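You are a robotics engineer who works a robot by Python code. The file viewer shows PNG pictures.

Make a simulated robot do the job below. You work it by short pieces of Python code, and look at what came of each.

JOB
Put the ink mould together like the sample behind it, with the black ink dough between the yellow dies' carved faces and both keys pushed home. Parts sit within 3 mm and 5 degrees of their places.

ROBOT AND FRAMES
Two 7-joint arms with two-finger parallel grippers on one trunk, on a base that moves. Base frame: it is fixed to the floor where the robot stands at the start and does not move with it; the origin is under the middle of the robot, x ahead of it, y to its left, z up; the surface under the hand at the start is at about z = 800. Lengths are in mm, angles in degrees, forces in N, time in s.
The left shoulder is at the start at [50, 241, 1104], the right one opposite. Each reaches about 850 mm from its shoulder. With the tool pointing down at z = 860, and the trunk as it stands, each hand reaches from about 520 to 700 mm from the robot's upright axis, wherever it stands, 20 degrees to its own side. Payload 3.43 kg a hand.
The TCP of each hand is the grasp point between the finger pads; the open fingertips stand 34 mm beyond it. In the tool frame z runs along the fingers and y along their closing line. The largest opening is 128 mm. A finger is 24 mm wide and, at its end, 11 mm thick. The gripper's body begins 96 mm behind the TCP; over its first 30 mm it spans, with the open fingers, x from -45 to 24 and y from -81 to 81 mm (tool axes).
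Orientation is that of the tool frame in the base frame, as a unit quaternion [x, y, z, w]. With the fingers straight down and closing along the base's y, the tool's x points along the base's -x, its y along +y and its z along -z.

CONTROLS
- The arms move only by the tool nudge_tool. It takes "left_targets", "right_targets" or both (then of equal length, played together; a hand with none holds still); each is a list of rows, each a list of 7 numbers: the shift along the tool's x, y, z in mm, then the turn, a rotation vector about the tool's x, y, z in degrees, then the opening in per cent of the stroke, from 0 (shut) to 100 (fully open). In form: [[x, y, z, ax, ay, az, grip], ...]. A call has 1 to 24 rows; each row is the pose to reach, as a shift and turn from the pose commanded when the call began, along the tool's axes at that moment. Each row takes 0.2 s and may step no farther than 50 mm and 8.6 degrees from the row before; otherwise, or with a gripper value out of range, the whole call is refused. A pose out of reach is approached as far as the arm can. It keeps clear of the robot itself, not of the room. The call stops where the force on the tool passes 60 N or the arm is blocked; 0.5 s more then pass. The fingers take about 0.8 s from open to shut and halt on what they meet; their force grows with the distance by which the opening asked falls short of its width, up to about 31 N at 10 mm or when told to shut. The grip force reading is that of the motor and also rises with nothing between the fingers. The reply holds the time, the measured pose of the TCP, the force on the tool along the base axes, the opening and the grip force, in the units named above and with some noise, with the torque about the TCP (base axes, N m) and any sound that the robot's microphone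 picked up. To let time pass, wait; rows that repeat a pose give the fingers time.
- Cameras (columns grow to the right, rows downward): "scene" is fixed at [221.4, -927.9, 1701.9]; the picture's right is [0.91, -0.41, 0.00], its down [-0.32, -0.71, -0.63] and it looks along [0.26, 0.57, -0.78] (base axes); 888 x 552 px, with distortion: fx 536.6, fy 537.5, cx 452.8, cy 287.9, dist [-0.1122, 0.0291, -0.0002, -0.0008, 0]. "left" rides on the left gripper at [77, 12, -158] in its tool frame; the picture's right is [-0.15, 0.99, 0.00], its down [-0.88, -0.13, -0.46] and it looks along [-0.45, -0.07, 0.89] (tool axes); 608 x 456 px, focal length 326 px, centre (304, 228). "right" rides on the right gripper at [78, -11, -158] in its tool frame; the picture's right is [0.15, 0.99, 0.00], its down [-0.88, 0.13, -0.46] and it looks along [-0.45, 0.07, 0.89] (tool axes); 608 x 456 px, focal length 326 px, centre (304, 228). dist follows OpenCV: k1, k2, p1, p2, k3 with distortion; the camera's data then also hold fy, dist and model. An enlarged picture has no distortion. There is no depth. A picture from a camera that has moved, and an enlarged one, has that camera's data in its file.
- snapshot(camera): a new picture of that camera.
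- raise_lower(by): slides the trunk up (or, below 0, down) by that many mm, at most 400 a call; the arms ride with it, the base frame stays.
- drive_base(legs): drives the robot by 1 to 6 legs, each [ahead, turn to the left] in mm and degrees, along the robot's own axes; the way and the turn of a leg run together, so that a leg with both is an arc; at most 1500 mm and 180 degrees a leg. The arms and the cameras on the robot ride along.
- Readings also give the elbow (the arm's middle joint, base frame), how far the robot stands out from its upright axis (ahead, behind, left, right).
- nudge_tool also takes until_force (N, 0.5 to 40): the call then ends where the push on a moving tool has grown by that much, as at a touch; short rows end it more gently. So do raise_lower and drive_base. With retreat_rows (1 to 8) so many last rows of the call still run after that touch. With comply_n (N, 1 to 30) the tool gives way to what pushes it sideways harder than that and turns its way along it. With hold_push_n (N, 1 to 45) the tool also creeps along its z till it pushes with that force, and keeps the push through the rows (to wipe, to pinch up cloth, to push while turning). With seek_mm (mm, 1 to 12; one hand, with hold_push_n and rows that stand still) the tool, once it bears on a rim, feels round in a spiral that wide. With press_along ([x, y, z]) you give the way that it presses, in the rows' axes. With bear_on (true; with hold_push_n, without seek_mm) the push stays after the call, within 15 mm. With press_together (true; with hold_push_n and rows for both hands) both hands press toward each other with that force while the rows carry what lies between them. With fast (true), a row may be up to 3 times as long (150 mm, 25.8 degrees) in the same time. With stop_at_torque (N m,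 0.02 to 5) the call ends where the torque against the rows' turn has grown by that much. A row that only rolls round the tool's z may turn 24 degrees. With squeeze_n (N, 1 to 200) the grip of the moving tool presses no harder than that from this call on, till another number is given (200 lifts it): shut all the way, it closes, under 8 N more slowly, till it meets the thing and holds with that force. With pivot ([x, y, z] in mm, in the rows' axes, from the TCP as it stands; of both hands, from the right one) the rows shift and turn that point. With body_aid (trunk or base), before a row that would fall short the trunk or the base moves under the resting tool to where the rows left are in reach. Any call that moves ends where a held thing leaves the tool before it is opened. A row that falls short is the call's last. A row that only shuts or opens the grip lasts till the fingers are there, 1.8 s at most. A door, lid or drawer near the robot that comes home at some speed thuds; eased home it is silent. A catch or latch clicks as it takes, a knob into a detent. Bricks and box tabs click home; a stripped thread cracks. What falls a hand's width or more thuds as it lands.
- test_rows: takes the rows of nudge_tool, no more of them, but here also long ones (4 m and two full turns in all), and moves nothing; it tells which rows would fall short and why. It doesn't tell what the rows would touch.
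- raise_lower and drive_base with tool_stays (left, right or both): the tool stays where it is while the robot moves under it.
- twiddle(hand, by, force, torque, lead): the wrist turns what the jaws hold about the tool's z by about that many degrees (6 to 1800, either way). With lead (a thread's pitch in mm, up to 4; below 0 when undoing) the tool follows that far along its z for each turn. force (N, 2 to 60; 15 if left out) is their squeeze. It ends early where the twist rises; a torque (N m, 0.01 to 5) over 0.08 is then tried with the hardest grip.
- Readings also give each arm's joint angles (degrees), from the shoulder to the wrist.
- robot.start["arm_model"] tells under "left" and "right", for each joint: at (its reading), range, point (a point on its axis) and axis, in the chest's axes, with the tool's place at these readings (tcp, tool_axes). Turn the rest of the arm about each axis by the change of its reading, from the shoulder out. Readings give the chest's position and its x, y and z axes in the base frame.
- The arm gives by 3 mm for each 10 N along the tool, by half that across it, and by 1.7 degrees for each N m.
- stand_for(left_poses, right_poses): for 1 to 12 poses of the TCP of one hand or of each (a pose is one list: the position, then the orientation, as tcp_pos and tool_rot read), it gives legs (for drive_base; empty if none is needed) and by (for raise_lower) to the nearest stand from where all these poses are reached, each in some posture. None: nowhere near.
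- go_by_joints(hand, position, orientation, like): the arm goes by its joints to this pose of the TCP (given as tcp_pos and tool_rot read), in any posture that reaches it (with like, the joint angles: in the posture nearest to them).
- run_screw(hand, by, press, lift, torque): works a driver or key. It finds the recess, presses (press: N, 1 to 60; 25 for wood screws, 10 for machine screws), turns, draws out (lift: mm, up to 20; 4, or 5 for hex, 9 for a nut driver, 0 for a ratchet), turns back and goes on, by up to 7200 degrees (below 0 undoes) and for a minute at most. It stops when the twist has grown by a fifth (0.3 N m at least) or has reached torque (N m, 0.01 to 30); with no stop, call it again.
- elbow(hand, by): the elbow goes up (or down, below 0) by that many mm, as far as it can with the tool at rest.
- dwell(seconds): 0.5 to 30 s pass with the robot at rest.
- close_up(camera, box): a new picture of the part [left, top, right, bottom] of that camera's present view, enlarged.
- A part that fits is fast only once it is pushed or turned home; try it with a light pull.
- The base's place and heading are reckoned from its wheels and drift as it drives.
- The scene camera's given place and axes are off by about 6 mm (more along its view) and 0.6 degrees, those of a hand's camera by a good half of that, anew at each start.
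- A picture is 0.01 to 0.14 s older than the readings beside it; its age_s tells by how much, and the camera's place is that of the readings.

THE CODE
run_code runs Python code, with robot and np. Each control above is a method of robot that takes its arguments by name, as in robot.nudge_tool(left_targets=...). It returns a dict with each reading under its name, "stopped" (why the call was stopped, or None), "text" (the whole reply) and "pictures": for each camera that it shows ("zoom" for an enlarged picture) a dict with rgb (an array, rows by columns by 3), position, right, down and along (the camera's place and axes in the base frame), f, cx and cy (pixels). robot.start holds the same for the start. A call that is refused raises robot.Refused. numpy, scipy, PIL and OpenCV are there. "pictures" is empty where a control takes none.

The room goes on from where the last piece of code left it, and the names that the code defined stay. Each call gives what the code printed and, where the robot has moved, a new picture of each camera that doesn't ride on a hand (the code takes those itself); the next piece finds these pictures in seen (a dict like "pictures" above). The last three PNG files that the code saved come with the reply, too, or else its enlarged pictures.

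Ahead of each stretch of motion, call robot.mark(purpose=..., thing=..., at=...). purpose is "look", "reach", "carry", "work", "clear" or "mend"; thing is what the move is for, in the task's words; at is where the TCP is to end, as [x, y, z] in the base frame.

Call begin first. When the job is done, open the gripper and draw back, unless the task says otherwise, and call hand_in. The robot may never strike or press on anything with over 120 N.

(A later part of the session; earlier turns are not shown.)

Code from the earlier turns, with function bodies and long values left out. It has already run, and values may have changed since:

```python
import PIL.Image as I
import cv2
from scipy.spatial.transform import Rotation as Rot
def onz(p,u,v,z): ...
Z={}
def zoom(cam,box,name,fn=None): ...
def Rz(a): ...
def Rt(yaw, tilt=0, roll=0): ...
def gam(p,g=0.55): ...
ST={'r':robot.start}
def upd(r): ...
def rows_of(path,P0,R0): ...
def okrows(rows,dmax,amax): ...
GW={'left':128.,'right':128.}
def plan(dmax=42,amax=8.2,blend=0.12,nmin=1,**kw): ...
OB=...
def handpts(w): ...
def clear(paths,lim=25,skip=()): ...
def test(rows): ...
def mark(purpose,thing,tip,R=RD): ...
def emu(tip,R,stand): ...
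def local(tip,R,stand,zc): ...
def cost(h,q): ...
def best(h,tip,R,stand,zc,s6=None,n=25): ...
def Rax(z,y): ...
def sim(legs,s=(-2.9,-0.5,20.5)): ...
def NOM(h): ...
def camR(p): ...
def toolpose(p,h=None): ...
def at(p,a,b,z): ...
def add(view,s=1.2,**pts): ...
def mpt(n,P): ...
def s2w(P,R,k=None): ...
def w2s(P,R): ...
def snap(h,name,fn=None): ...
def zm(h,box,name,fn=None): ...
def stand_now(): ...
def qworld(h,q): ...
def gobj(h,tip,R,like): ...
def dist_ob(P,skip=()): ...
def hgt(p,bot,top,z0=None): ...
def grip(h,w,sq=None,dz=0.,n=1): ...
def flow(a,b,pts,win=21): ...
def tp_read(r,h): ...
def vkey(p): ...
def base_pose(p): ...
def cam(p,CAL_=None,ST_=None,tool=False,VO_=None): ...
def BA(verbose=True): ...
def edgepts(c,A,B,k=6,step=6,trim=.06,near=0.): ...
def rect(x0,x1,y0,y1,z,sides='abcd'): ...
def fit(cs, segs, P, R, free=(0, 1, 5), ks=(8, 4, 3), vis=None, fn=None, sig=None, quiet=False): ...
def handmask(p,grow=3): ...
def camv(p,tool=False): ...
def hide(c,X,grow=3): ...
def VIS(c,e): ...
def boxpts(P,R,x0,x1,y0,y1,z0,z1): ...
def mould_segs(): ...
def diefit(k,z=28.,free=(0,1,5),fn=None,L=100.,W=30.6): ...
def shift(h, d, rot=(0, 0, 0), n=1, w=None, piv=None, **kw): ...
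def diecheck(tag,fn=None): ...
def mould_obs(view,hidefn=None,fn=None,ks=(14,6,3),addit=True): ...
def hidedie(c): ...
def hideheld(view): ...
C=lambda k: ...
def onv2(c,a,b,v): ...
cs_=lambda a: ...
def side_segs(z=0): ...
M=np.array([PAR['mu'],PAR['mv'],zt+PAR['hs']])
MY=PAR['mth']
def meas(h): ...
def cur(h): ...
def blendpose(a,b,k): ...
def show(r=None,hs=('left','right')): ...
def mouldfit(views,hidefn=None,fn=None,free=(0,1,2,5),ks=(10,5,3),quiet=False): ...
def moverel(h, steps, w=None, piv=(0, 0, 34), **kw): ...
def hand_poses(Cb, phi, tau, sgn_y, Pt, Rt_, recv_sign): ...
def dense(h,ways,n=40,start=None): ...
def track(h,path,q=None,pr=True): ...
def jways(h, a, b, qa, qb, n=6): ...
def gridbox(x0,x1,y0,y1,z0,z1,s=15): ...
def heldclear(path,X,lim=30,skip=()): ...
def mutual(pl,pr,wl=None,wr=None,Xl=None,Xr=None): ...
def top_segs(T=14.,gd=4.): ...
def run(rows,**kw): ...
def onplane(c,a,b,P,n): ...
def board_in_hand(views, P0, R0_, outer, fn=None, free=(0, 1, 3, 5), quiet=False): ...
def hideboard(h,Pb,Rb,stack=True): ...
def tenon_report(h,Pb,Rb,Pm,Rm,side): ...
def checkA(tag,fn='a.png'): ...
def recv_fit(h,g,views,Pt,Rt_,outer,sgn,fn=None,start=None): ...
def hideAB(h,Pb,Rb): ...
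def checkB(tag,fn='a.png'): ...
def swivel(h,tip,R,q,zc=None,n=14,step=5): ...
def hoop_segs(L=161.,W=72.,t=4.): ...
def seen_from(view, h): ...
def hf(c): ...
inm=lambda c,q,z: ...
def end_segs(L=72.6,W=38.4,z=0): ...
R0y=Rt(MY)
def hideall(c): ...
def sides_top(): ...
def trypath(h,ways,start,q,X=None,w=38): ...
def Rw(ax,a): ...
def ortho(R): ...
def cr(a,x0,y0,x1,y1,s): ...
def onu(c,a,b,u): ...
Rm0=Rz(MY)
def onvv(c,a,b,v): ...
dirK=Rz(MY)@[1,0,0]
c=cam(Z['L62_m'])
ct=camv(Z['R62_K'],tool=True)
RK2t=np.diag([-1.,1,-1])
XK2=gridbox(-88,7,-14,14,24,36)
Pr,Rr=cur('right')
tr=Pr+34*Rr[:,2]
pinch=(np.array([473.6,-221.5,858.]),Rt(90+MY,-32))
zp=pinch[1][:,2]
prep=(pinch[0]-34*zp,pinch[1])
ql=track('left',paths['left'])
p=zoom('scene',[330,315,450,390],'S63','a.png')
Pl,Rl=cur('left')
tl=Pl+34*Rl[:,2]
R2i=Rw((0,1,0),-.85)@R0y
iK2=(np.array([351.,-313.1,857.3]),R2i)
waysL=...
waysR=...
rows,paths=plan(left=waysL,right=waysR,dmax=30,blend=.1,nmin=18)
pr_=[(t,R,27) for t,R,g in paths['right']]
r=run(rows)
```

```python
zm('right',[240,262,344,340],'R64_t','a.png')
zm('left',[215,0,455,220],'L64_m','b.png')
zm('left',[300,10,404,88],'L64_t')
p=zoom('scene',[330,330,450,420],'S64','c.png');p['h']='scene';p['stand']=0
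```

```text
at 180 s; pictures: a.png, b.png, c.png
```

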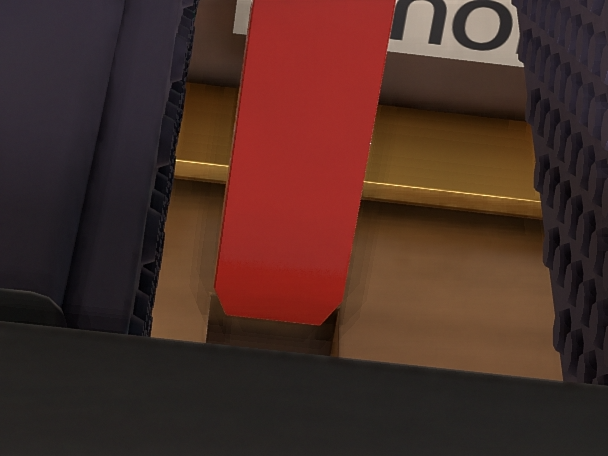

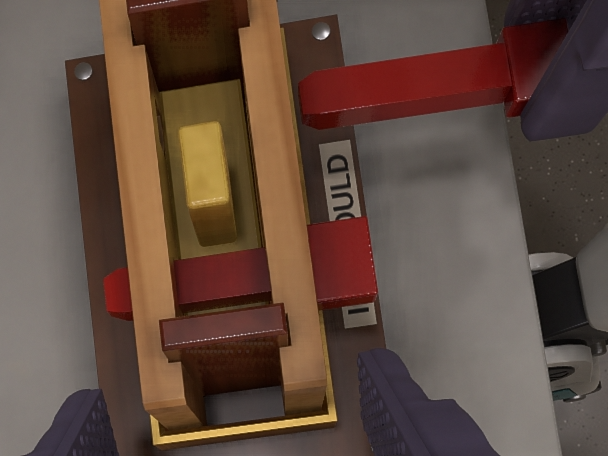

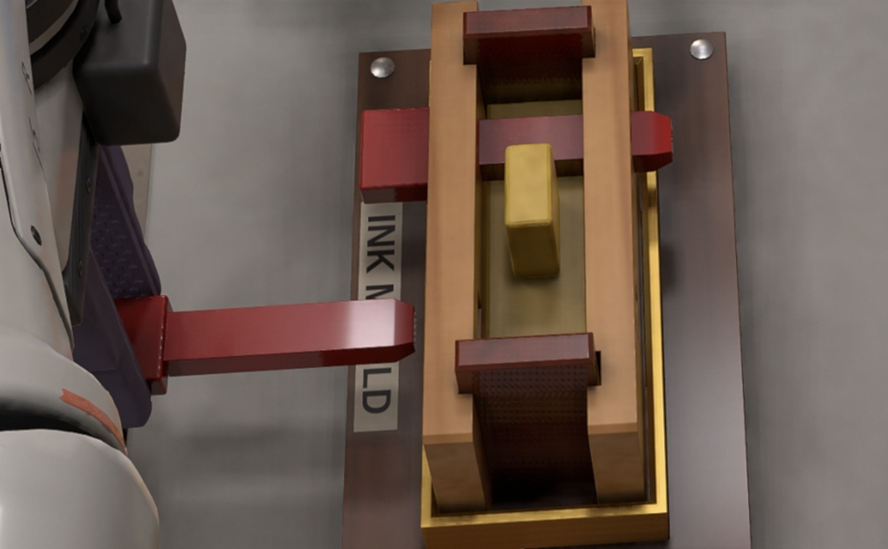

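```python
c=cam(Z['R64_t'])
print('hole',onu(c,211,293,443.7),onu(c,206,340,443.7),onu(c,338,356,443.7),onu(c,341,318,443.7))
print('key',onz(c,215,289,866.5),onz(c,343,304,866.5),onz(c,252,5,866.5),onz(c,394,5,866.5))
def edge_at(c,q0,q1,k=5):
    return q0,q1
cs_1=cam(Z['S64']);cl=cam(Z['L64_m'])
def lineat(c,A,B,z):
    e=edgepts(c,np.array(A,float),np.array(B,float),5);P=np.array([onz(c,*q,z) for q in e]);f=np.polyfit(P[:,0],P[:,1],1);return f,len(P)
for nm,c,far in(('scene',cs_1,1),('left',cl,-1)):
    # far silhouette edge of each shank's top
    if nm=='scene': k1=[onz(c,482,119.5,866),onz(c,580,116.5,866),onz(c,640,113,866)];k2=[onz(c,175,311,866),onz(c,385,299,866)]
    else: k1=[onz(c,178,259,866),onz(c,265,249,866)];k2=[onz(c,500,43,866),onz(c,325,69,866)]
    f1,n1=lineat(c,k1[0],k1[1],866);f2,n2=lineat(c,k2[0],k2[1],866)
    o=c['position']
    print(nm,'k1',np.polyval(f1,[458,488]).round(2),n1,'k2',np.polyval(f2,[370,432]).round(2),n2,'dv/dz',round((o[1]+305)/(o[2]-866),3),round((o[1]+245)/(o[2]-866),3))
c=camv(Z['L64_m'])
for s in(-1,1): hide(c,boxpts(M,Rm0,-19.3,19.3,s*55.5-5,s*55.5+5,60,72),2)
segs2=[((a*30.2,-60,60),(a*30.2,72,60)) for a in(-1,1)]+[((a*16.2,-40,60),(a*16.2,45,60)) for a in(-1,1)]+[((a*29,74.3,60),(a*17,74.3,60)) for a in(-1,1)]
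Pm,Rm=fit(c,segs2,M,Rm0,free=(0,1,5),vis=VIS,fn='a.png',ks=(8,4,3))
print(seen_from('L64_m','left'))
```

```text
hole [ 443.7 -321.5  855.2] [ 443.7 -321.4  863.7] [ 443.7 -304.5  864.2] [ 443.7 -304.3  857.3]
key [ 432.5 -321.1  866.5] [ 432.8 -305.3  866.5] [ 390.3 -321.   866.5] [ 388.1 -305.2  866.5]
scene k1 [-246.2 -246.3] 16 k2 [-305.9 -305.8] 35 dv/dz -0.574 -0.646
left k1 [-262.  -262.1] 14 k2 [-321.4 -322.5] 29 dv/dz 0.622 0.357
  fit [474.38, -282.88, 817.95] dx [0.45, 0.51, -0.1] res [(0, 0, 32, 0.6), (0, 1, 63, -0.4), (0, 2, 41, 0.4), (0, 3, 40, -0.1), (0, 4, 6, 0.2), (0, 5, 6, 0.2)]
[-0.9  0.  -0.6]
at 180 s; pictures: a.png
```

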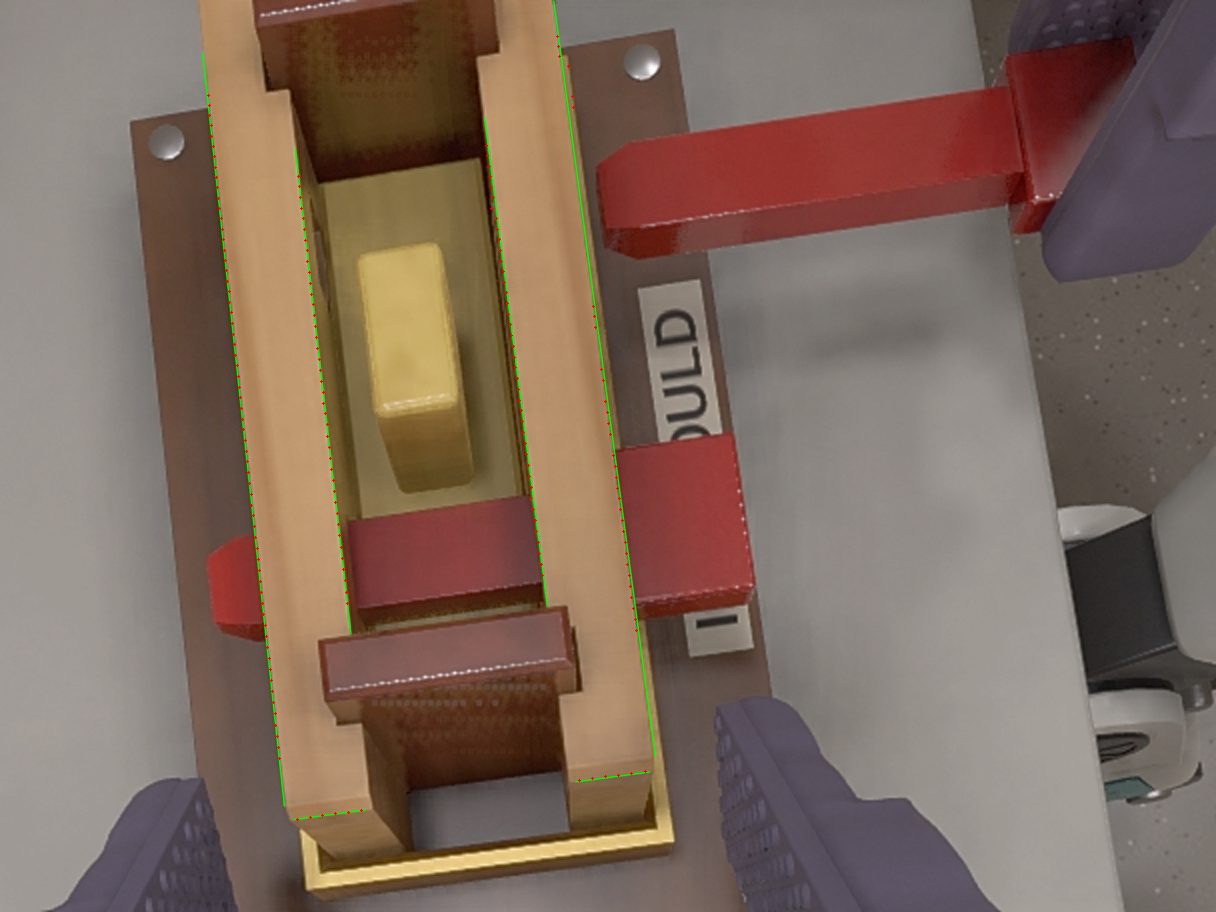

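```python
Pl,Rl=cur('left');tl=Pl+34*Rl[:,2]
Pr,Rr=cur('right');tr=Pr+34*Rr[:,2]
tp=tl+34*Rl[:,2]+[-.3,0,0]
rows,paths=plan(left=[(tp,Rl,68)],dmax=14,nmin=4)
clear(paths,20)
mark('reach','side boards',tp,Rl)
r=run(rows);show(r,['left'])
zm('left',[190,20,450,240],'L65_m','a.png')
r=grip('left',0,12);show(r,['left'])
zm('left',[190,20,450,240],'L66_m','b.png')
p=zoom('scene',[330,330,450,420],'S66','c.png');p['h']='scene';p['stand']=0
```

```text
left 4 rows; near: {('finger', 'sideA'): (3.5, 3), ('finger', 'sideB'): (2.4, 3), ('finger', 'end2'): (13.4, 3), ('finger', 'key1'): (7.2, 3), ('finger', 'hoop'): (15.8, 3)}
   left read-cmd [ 0.1 -1.8 -1.4] [-0.15, 0.26, 0.01]
t 181.3 stopped None chest z 1108.9
  left tip [ 473.5 -223.4  856.7] z [-0.005, -0.533, -0.846] y [-1.0, 0.003, 0.005] F [ 0.3 -0.5  0.5] M [-0.02, 0.0, 0.0] w 67.9 0.1 q [88.1, 38.0, -92.4, 113.4, -83.1, 56.5, -18.0] elbow [ 381.3  208.8 1101. ]
   left read-cmd [-1.1  0.4  0.4] [-0.04, 0.2, 0.18]
t 186.4 stopped None chest z 1108.9
  left tip [ 472.3 -221.4  858.3] z [-0.004, -0.532, -0.847] y [-1.0, -0.0, 0.004] F [ 0.7 -0.5  0.1] M [0.04, -0.01, 0.03] w 58.1 11.5 q [88.2, 38.0, -92.3, 113.4, -83.0, 56.6, -17.9] elbow [ 382.3  206.1 1099.9]
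at 187 s; pictures: scene, a.png, b.png, c.png
```

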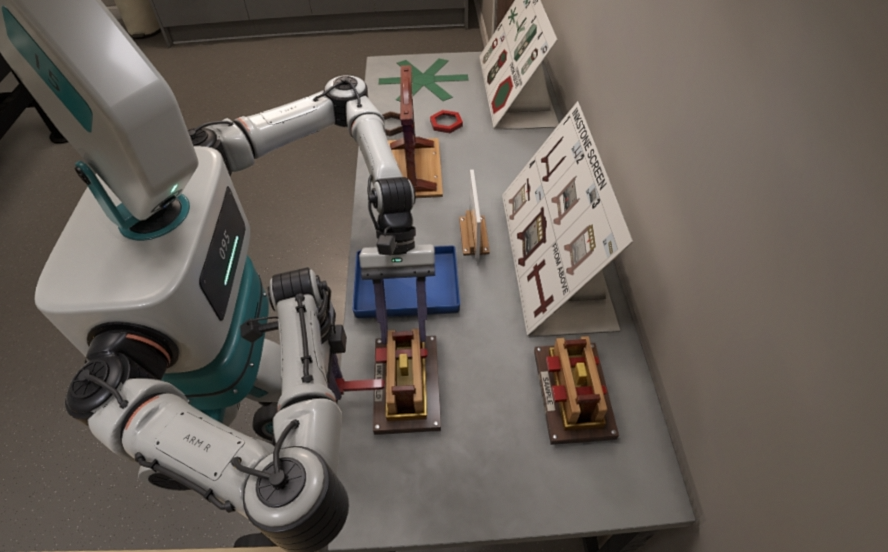

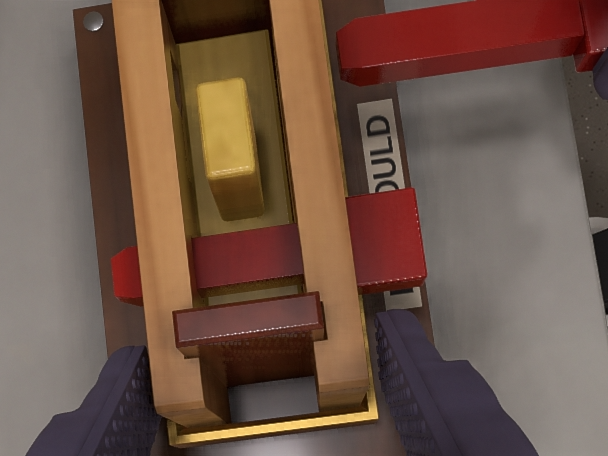

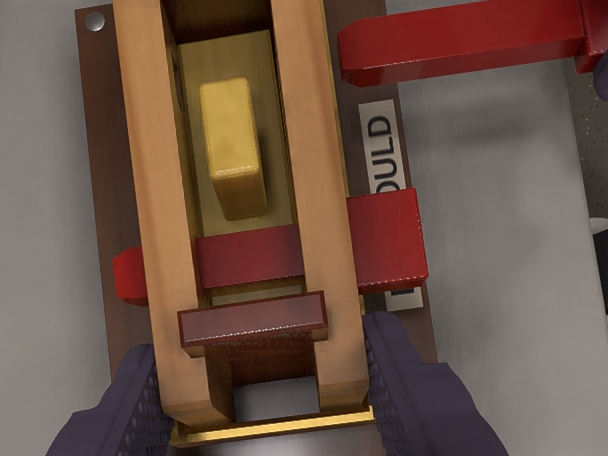

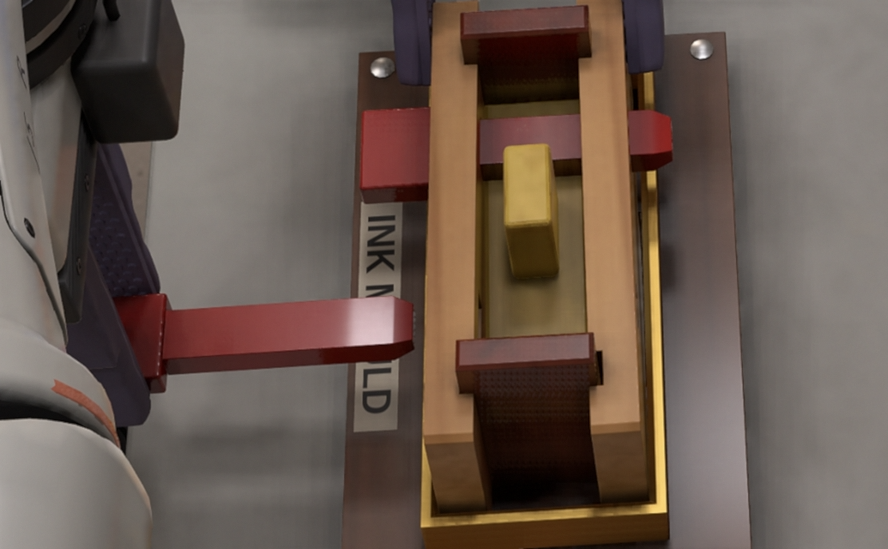

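```python
zm('right',[240,262,344,340],'R66_t','a.png')
cs_1=cam(Z['S66']);cl=cam(Z['L66_m']);out=[]
for nm,c in(('scene',cs_1),('left',cl)):
    if nm=='scene': k1=[onz(c,482,119.5,866),onz(c,578,116.5,866)];k2=[onz(c,175,309,866),onz(c,385,297,866)]
    else: k1=[onz(c,200,236,866),onz(c,295,225,866)];k2=[onz(c,470,3,866),onz(c,368,18,866)]
    f1,n1=lineat(c,k1[0],k1[1],866);f2,n2=lineat(c,k2[0],k2[1],866);o=c['position']
    print(nm,'k1',np.polyval(f1,[458,488]).round(2),n1,'k2',np.polyval(f2,[370,400,432]).round(2),n2,'dv/dz',round((o[1]+313)/(o[2]-866),3))
c=cam(Z['R66_t'])
print('hole',onu(c,211,293,443.7),onu(c,206,340,443.7),onu(c,338,356,443.7))
print('key',onz(c,215,289,866.5),onz(c,343,304,866.5));show(None,['right'])
```

```text
scene k1 [-246.2 -246.1] 16 k2 [-305.3 -305.1 -305. ] 35 dv/dz -0.564
left k1 [-261.8 -261.8] 15 k2 [-321.6 -322.  -322.4] 16 dv/dz 0.66
hole [ 443.7 -321.5  855.5] [ 443.7 -321.5  864. ] [ 443.7 -304.6  864.5]
key [ 432.8 -321.2  866.5] [ 433.1 -305.3  866.5]
t 186.4 stopped None chest z 1108.9
  right tip [ 350.1 -312.5  857.3] z [0.017, -0.003, -1.0] y [0.006, 1.0, -0.003] F [ 0.7 -0.6 -0.4] M [-0.01, 0.02, 0.02] w 27.1 31.2 q [102.3, 34.0, -97.1, 136.9, 95.9, -82.8, 102.5] elbow [ 385.7 -609.3 1162.4]
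at 189 s; pictures: a.png
```

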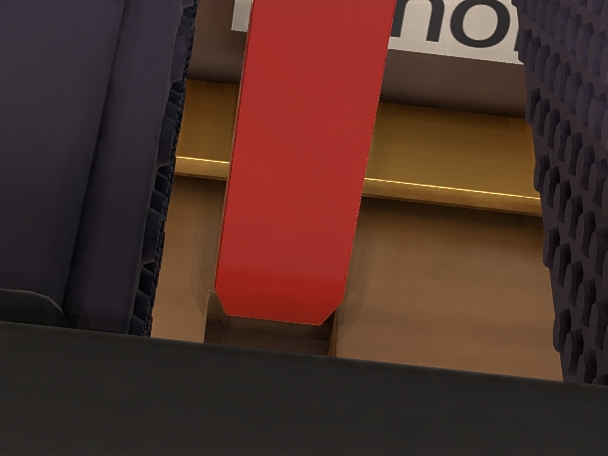

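```python
Pr,Rr=cur('right');tr=Pr+34*Rr[:,2]
piv=np.array([-87.5,-.2,30.]);Q=Rw((0,1,0),.5)
Rn=Q@Rr;Pn=Pr+Rr@piv-Rn@piv+[0,0,-.9];tn=Pn+34*Rn[:,2]
S=[0,3,7,12,19,28,38,46,51,56,63,69,73,76,78,79.5,81]
pR=[(tn+s*dirK,Rn,0) for s in S]
rows={'right':rows_of(pR,Pr,Rr)}
mark('work','key',tn+78*dirK,Rn)
r=run(rows,until_force=6);show(r)
zm('left',[190,20,450,240],'L67_m','a.png')
zm('right',[220,140,440,320],'R67_m','b.png')
p=zoom('scene',[330,330,450,420],'S67','c.png');p['h']='scene';p['stand']=0
```

```text
right read-cmd [ 0.  -1.5  0.1] [-0.08, -0.1, -0.01]
t 193.6 stopped stopped in row 17 (right hand): the force on the tool changed by as much as was asked; the commanded pose now lies on the row's line, as far along as the tool got chest z 1108.9
  left tip [ 472.2 -221.5  858.4] z [-0.004, -0.532, -0.847] y [-1.0, -0.0, 0.004] F [-0.2  0.6  0.6] M [-0.01, -0.03, 0.04] w 58.2 11.8 q [88.2, 38.0, -92.3, 113.5, -83.2, 56.5, -17.7] elbow [ 382.3  206.1 1099.9]
  right tip [ 428.  -314.7  857.1] z [0.009, -0.002, -1.0] y [0.004, 1.0, -0.002] F [-1.2  0.3  3. ] M [-0.04, -0.03, 0.04] w 27.1 31.4 q [100.2, 34.5, -97.3, 122.0, 95.8, -84.4, 87.1] elbow [ 382.9 -611.6 1154.1]
at 194 s; pictures: scene, a.png, b.png, c.png
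```

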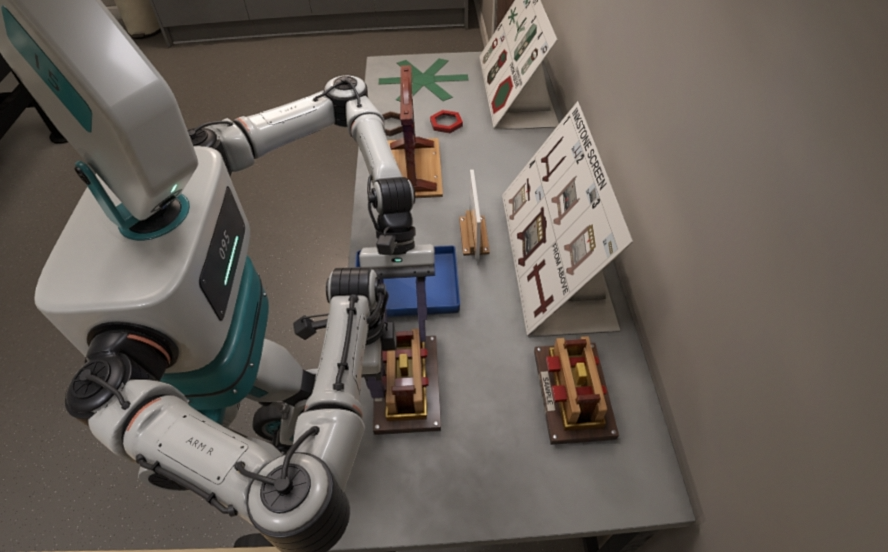

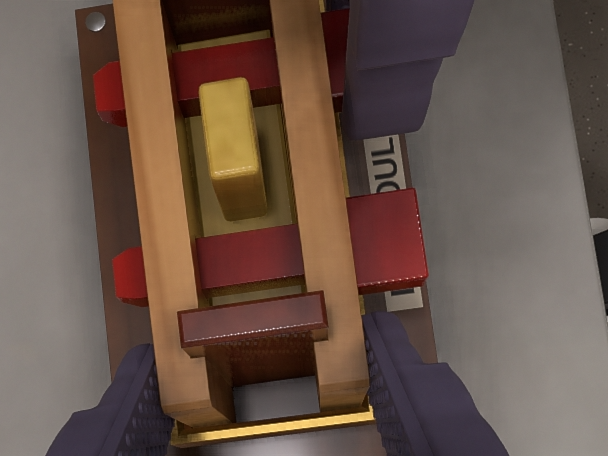

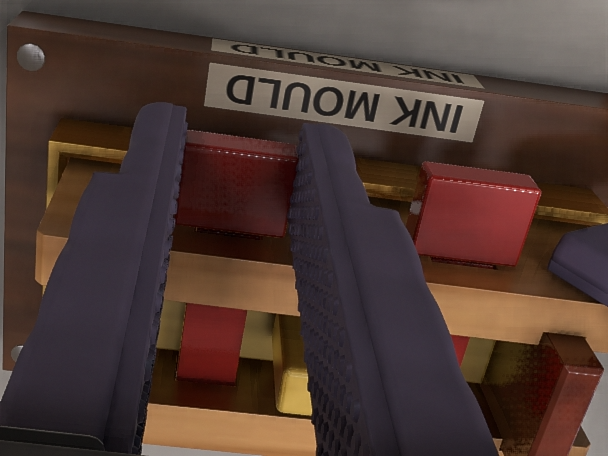

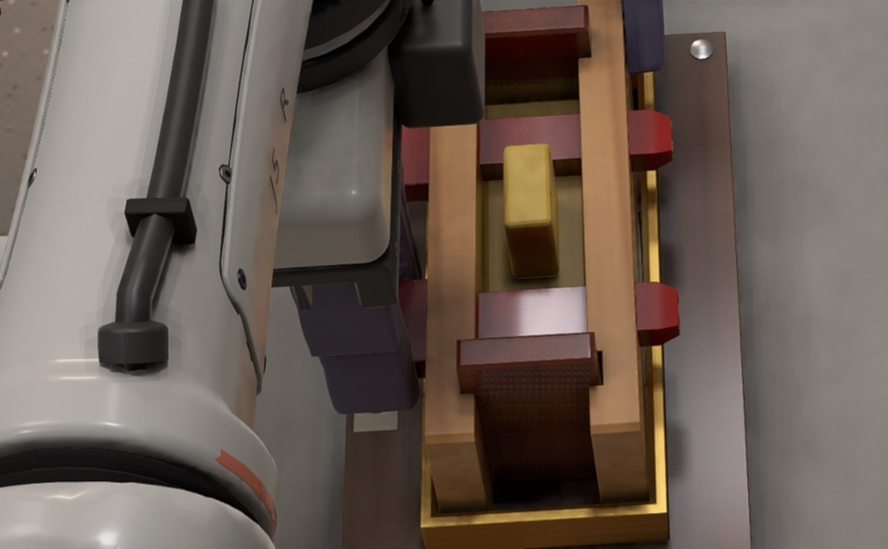

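```python
zm('right',[350,185,440,252.5],'R67_1','a.png');zm('right',[265,175,355,242.5],'R67_2','b.png')
c=cam(Z['L67_m'])
for nm,qs in(('key2 tip',[(95,72),(97,106)]),('key1 tip',[(113,256),(117,290)])): print(nm,[onz(c,*q,863.5).round(1) for q in qs])
print('A outer',[onz(c,*q,878).round(1) for q in[(321,30),(331,100),(348,215),(357,280)]],'B outer',[onz(c,*q,878).round(1) for q in[(119,60),(127,120),(142,245),(148,300)]])
print('head1 back',onz(c,414,190,867),onz(c,427,277,867))
print(ST['r']['text'][-600:])
```

```text
key2 tip [array([ 513.9, -321.1,  863.5]), array([ 514.4, -309.9,  863.5])]
key1 tip [array([ 514.4, -261. ,  863.5]), array([ 514.2, -250.1,  863.5])]
A outer [array([ 443.2, -312.6,  878. ]), array([ 443.1, -291.3,  878. ]), array([ 442.8, -257.2,  878. ]), array([ 442.8, -238.4,  878. ])] B outer [array([ 502.6, -313.6,  878. ]), array([ 502.2, -295. ,  878. ]), array([ 501.8, -257.3,  878. ]), array([ 501.8, -241.1,  878. ])]
head1 back [ 421.6 -266.2  867. ] [ 421.5 -239.6  867. ]
p_force: 31.4
right_joint angles: [100.2, 34.5, -97.3, 122.0, 95.8, -84.4, 87.1]
right_elbow: [144.5, -707.0, 1154.1]
right joints allow a turn about the tool's z of: [80.0, -260.0]
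trunk travel left (down, up): [-281.0, 120.0]
robot x, y, heading: [-4.2, -220.0, -20.8]
stands out: [465.0, 280.0, 475.0, 461.0]
chest position: [-4.5, -222.1, 1108.9]
chest axes: [[0.9357, -0.3529, 0.0002], [0.3529, 0.9357, 0.0], [-0.0002, 0.0001, 1.0]]
stopped in row 17 (right hand): the force on the tool changed by as much as was asked; the commanded pose now lies on the row's line, as far along as the tool got
at 197 s; pictures: a.png, b.png
```

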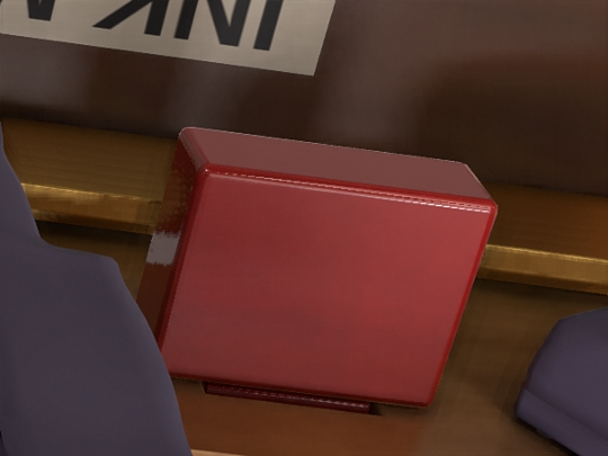

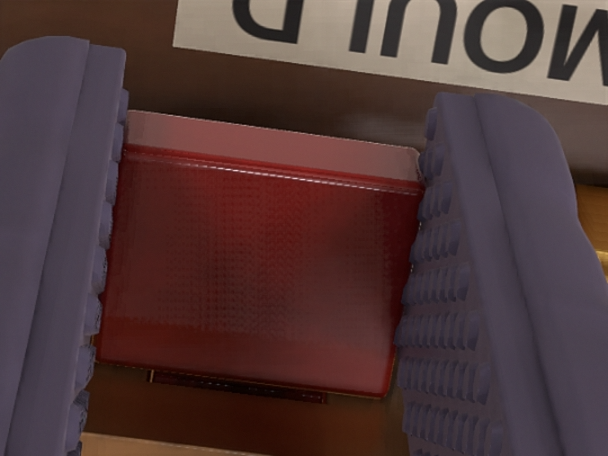

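```python
Pl,Rl=cur('left');tl=Pl+34*Rl[:,2]
Pr,Rr=cur('right');tr=Pr+34*Rr[:,2]
endR=(np.array([420,-345,965.]),Rt(0));endL=(tl-140*Rl[:,2],Rl)
mark('clear','key',*endR)
r=run({'left':[[0,0,0,0,0,0,74/1.28]],'right':[[0,0,0,0,0,0,38/1.28]]},squeeze_n=200);show(r)
Pl,Rl=cur('left');tl=Pl+34*Rl[:,2]
Pr,Rr=cur('right');tr=Pr+34*Rr[:,2]
OB['key2']=(421,516,-328,-299,855,868)
rows,paths=plan(left=[(tl-50*Rl[:,2],Rl,74),(endL[0],endL[1],80)],right=[(tr+[-4,0,45],Rr,38),(endR[0],endR[1],60)],dmax=24,nmin=8)
clear(paths,12);mutual(paths['left'],paths['right'])
r=run(rows);show(r)
snap('right','R68','r68.png');snap('left','L68','l68.png')
p=zoom('scene',[355,300,645,480],'S68','c.png');p['h']='scene';p['stand']=0
```

```text
left read-cmd [-1.2  0.4  0.5] [-0.04, 0.17, 0.15]
   right read-cmd [ 0.7 -0.1 -2. ] [-0.07, -0.08, -0.01]
t 197.7 stopped None chest z 1108.9
  left tip [ 472.1 -221.4  858.5] z [-0.004, -0.532, -0.847] y [-1.0, -0.0, 0.004] F [ 0.5 -0.6  0. ] M [0.02, 0.02, -0.01] w 74.1 0.1 q [88.2, 38.0, -92.3, 113.5, -83.1, 56.5, -17.7] elbow [ 382.3  206.1 1099.9]
  right tip [ 428.7 -313.6  855. ] z [0.009, -0.002, -1.0] y [0.004, 1.0, -0.002] F [-0.8 -0.7  0.4] M [0.0, 0.0, -0.04] w 37.9 0.1 q [100.1, 34.5, -97.4, 122.0, 95.7, -84.3, 87.1] elbow [ 382.9 -611.6 1154.1]
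left 8 rows; near: {('finger', 'sideA'): (6.9, 0), ('finger', 'sideB'): (5.1, 0)}
right 8 rows; near: {('finger', 'sideA'): (3.5, 0), ('finger', 'key2'): (4.5, 0)}
   hands apart [52, 61, 73, 92, 110, 125, 136, 141]
   left read-cmd [0.9 0.  1.3] [-0.12, 0.19, -0.02]
   right read-cmd [0.2 1.2 0.5] [0.13, -0.09, 0.33]
t 200.2 stopped None chest z 1108.9
  left tip [ 474.4 -147.4  977.9] z [-0.005, -0.533, -0.846] y [-1.0, 0.003, 0.005] F [0.9 0.4 0.1] M [0.04, 0.0, 0.01] w 79.4 0.1 q [97.8, 49.6, -80.8, 113.7, -65.4, 72.5, -25.4] elbow [ 337.   255.8 1144.3]
  right tip [ 420.3 -343.8  965.5] z [0.002, 0.002, -1.0] y [-0.006, 1.0, 0.002] F [ 0.3  0.  -0.8] M [0.02, 0.01, -0.02] w 60.1 0.2 q [109.9, 40.4, -86.6, 120.6, 111.4, -96.0, 81.7] elbow [ 353.7 -636.5 1196.9]
at 200 s; pictures: scene, r68.png, l68.png, c.png
```

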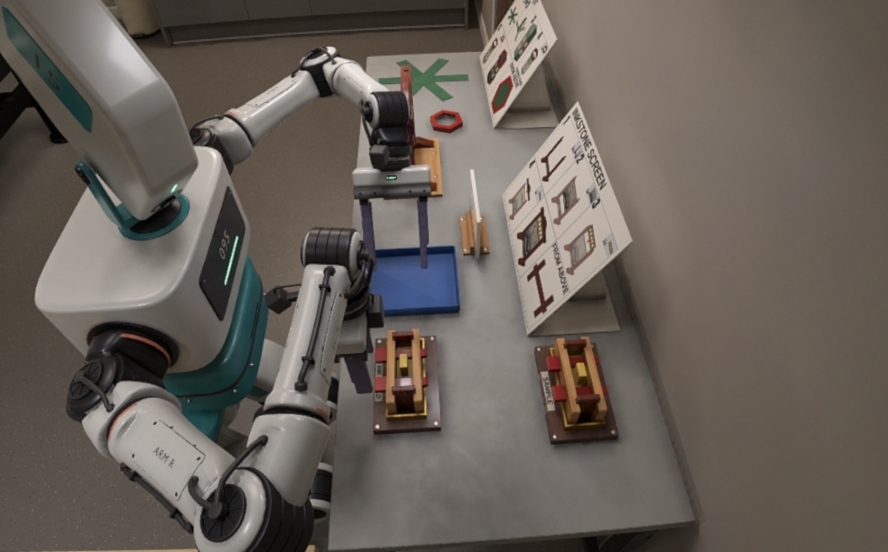

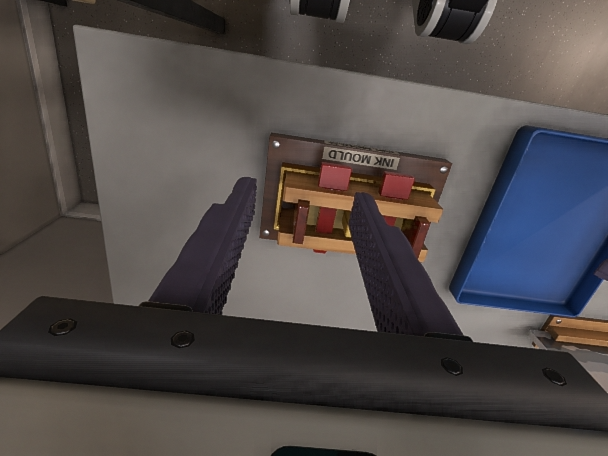

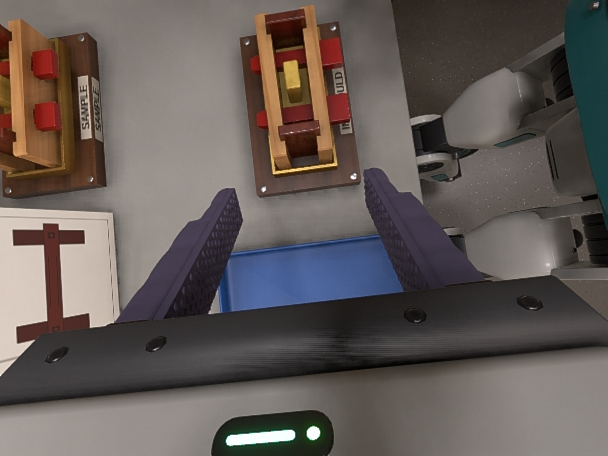

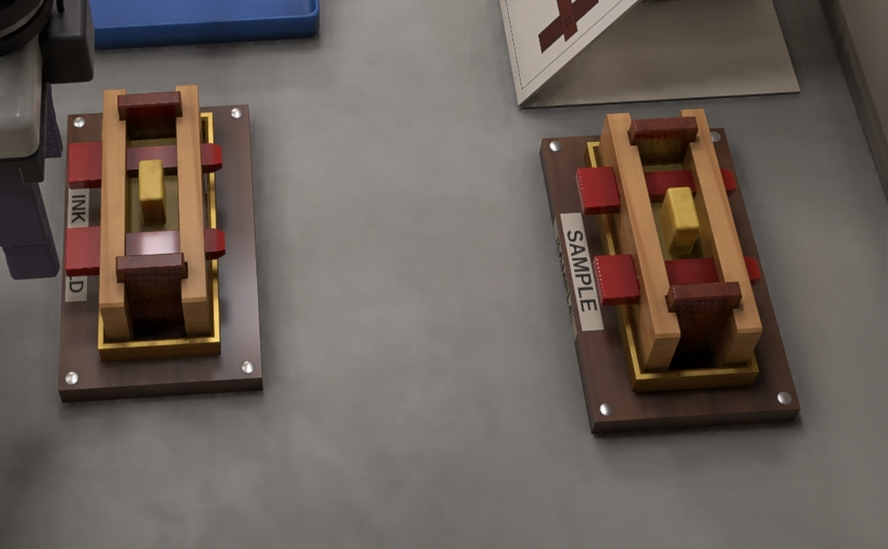

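```python
p=zoom('scene',[325,320,490,440],'S69','a.png');p['h']='scene';p['stand']=0
p=zoom('scene',[495,330,660,450],'S69s','b.png');p['h']='scene';p['stand']=0
zm('left',[170,0,430,200],'L69','c.png');
```

```text
at 200 s; pictures: a.png, b.png, c.png
```

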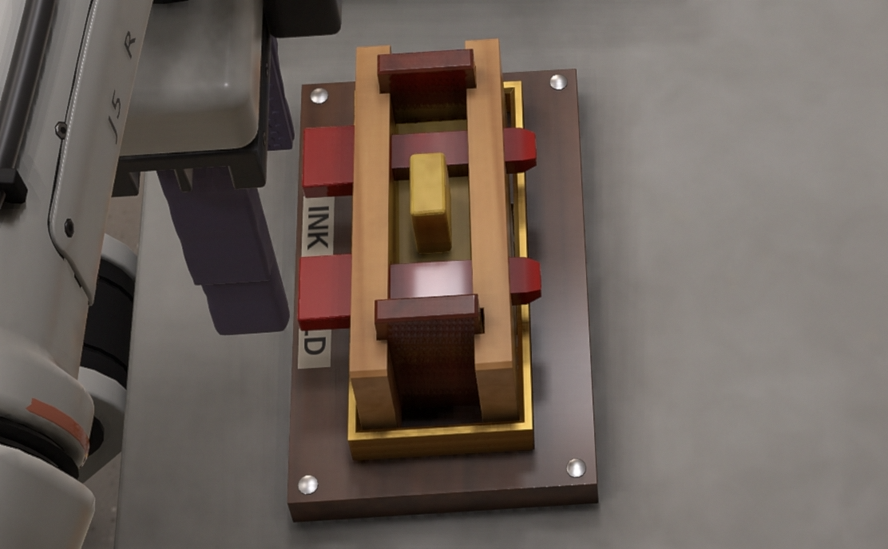

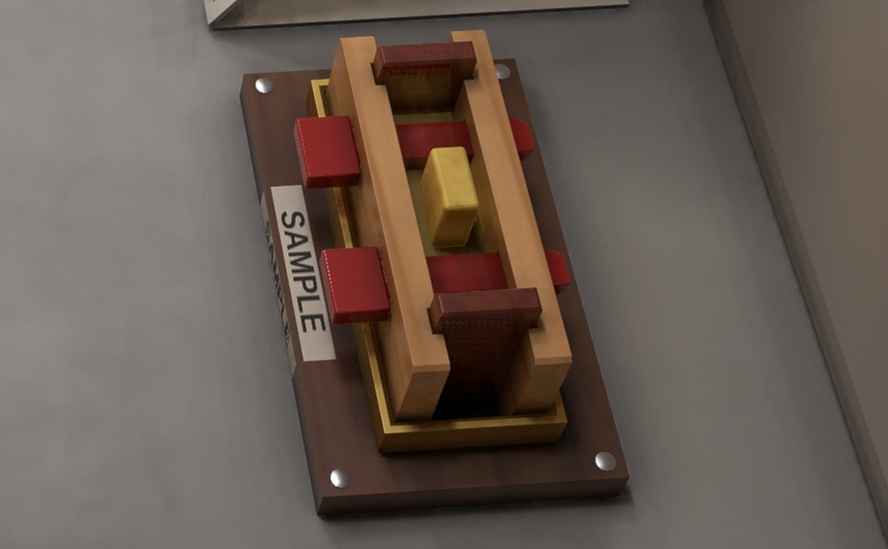

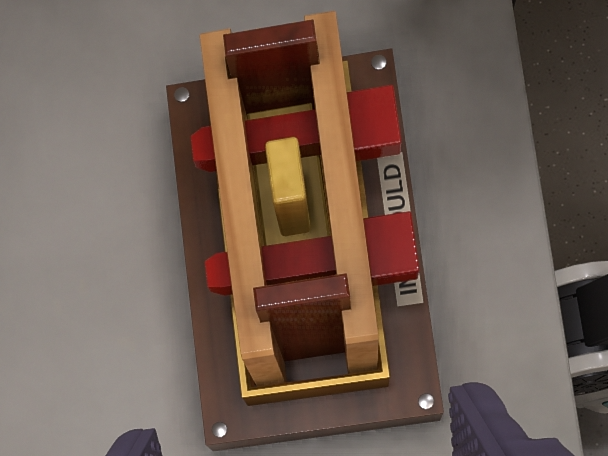

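```python
A_={'S69':dict(scr=[(319,96),(558,82),(576,467),(308,484)],sideA=((357,47),878),sideB=((498,39),878),sideAn=((351,370),878),sideBn=((513,362),878),head1=((304,128),867),head2=((301,257),867),tip1=((535,134),864),tip2=((540,262),864),knob=((411,155),885),knob2=((445,211),885),end2=((379,55),890),end1=((377,300),890),hoop=((348,433),836),hoop2=((534,423),836)),
'S69s':dict(scr=[(264,86),(502,72),(605,461),(339,478)],sideA=((340,38),878),sideB=((484,30),878),sideAn=((413,366),878),sideBn=((570,357),878),head1=((295,119),867),head2=((322,249),867),tip1=((527,125),864),tip2=((563,255),864),knob=((433,150),885),knob2=((478,205),885),end2=((380,46),890),end1=((436,294),890),hoop=((383,425),836),hoop2=((566,416),836))}
res={}
for k,d in A_.items():
    c=cam(Z[k]);S_=np.array([onz(c,*q,819) for q in d['scr']]);C_=S_.mean(0);e=(S_[0]+S_[1]-S_[2]-S_[3]);a=np.degrees(np.arctan2(e[1],e[0]))-90
    print(k,C_.round(1),round(a,2));res[k]={n:(Rz(-a)@(onz(c,*v[0],v[1])-C_))[:2] for n,v in d.items() if n!='scr'}
for n in res['S69']: print(n,res['S69'][n].round(1),res['S69s'][n].round(1),'diff',(res['S69'][n]-res['S69s'][n]).round(1))
I.fromarray(np.vstack([robot.start['pictures']['scene']['rgb'],seen['scene']['rgb']])).save('a.png')
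```

```text
S69 [ 473.8 -283.6  819. ] -0.12
S69s [ 784.  -324.1  819. ] -0.35
sideA [-29.3  73.2] [-30.5  73.9] diff [ 1.2 -0.7]
sideB [28.7 73.3] [29.5 74. ] diff [-0.8 -0.8]
sideAn [-29.5 -72.9] [-29.9 -73.1] diff [0.4 0.2]
sideBn [ 30.9 -73.7] [ 29.5 -73.1] diff [ 1.5 -0.5]
head1 [-51.4  42.4] [-53.   43.1] diff [ 1.6 -0.7]
head2 [-51.  -17.3] [-52.5 -16.5] diff [ 1.6 -0.7]
tip1 [42.1 35.1] [41.6 36.1] diff [ 0.5 -1. ]
tip2 [ 42.1 -24. ] [ 42.  -23.5] diff [ 0.1 -0.6]
knob [-6.5 15.2] [-5.3 14.6] diff [-1.2  0.6]
knob2 [  6.6 -11.1] [  7.  -10.9] diff [-0.4 -0.2]
end2 [-19.   60.3] [-18.2  61.2] diff [-0.8 -0.9]
end1 [-18.9 -50.9] [-18.6 -50.3] diff [-0.3 -0.6]
hoop [-34.9 -77.8] [-35.2 -77. ] diff [ 0.3 -0.8]
hoop2 [ 36.7 -78.4] [ 36.1 -77.7] diff [ 0.7 -0.7]
at 200 s; pictures: a.png
```

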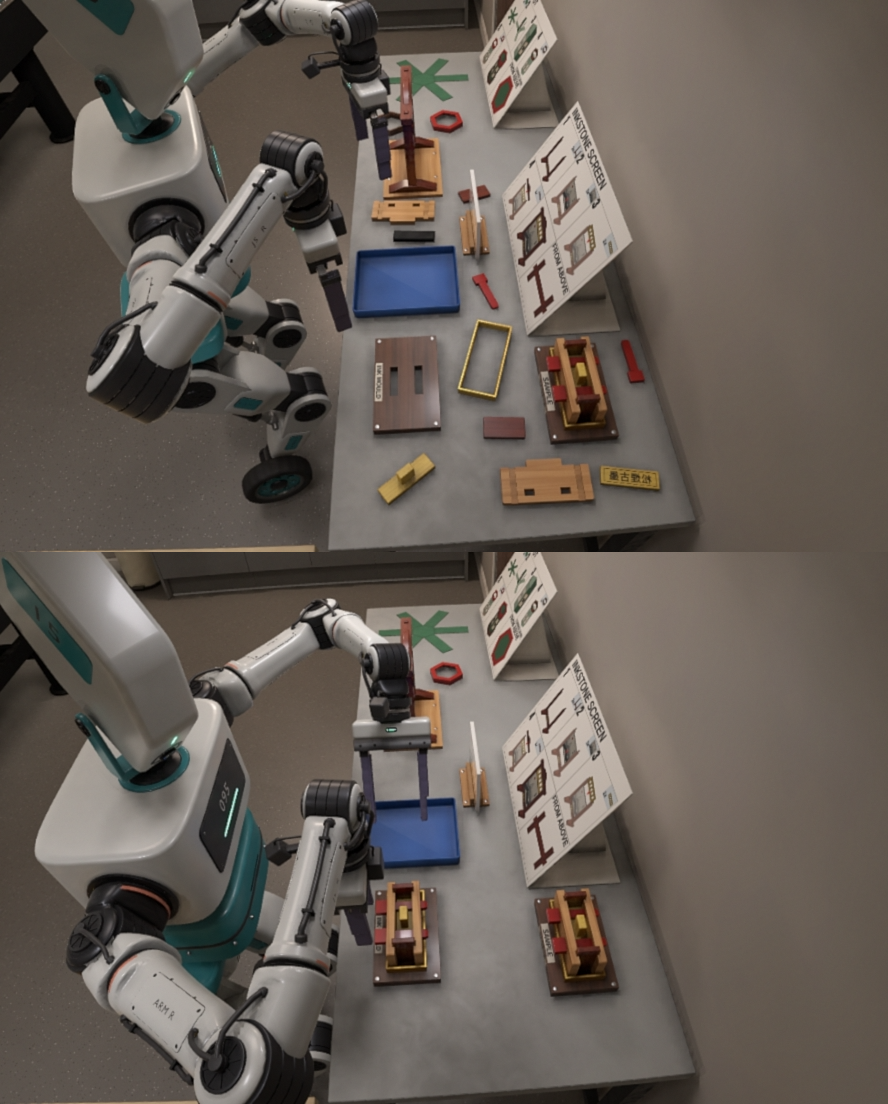

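Request:
hand_in()

```text
Handed in.
```

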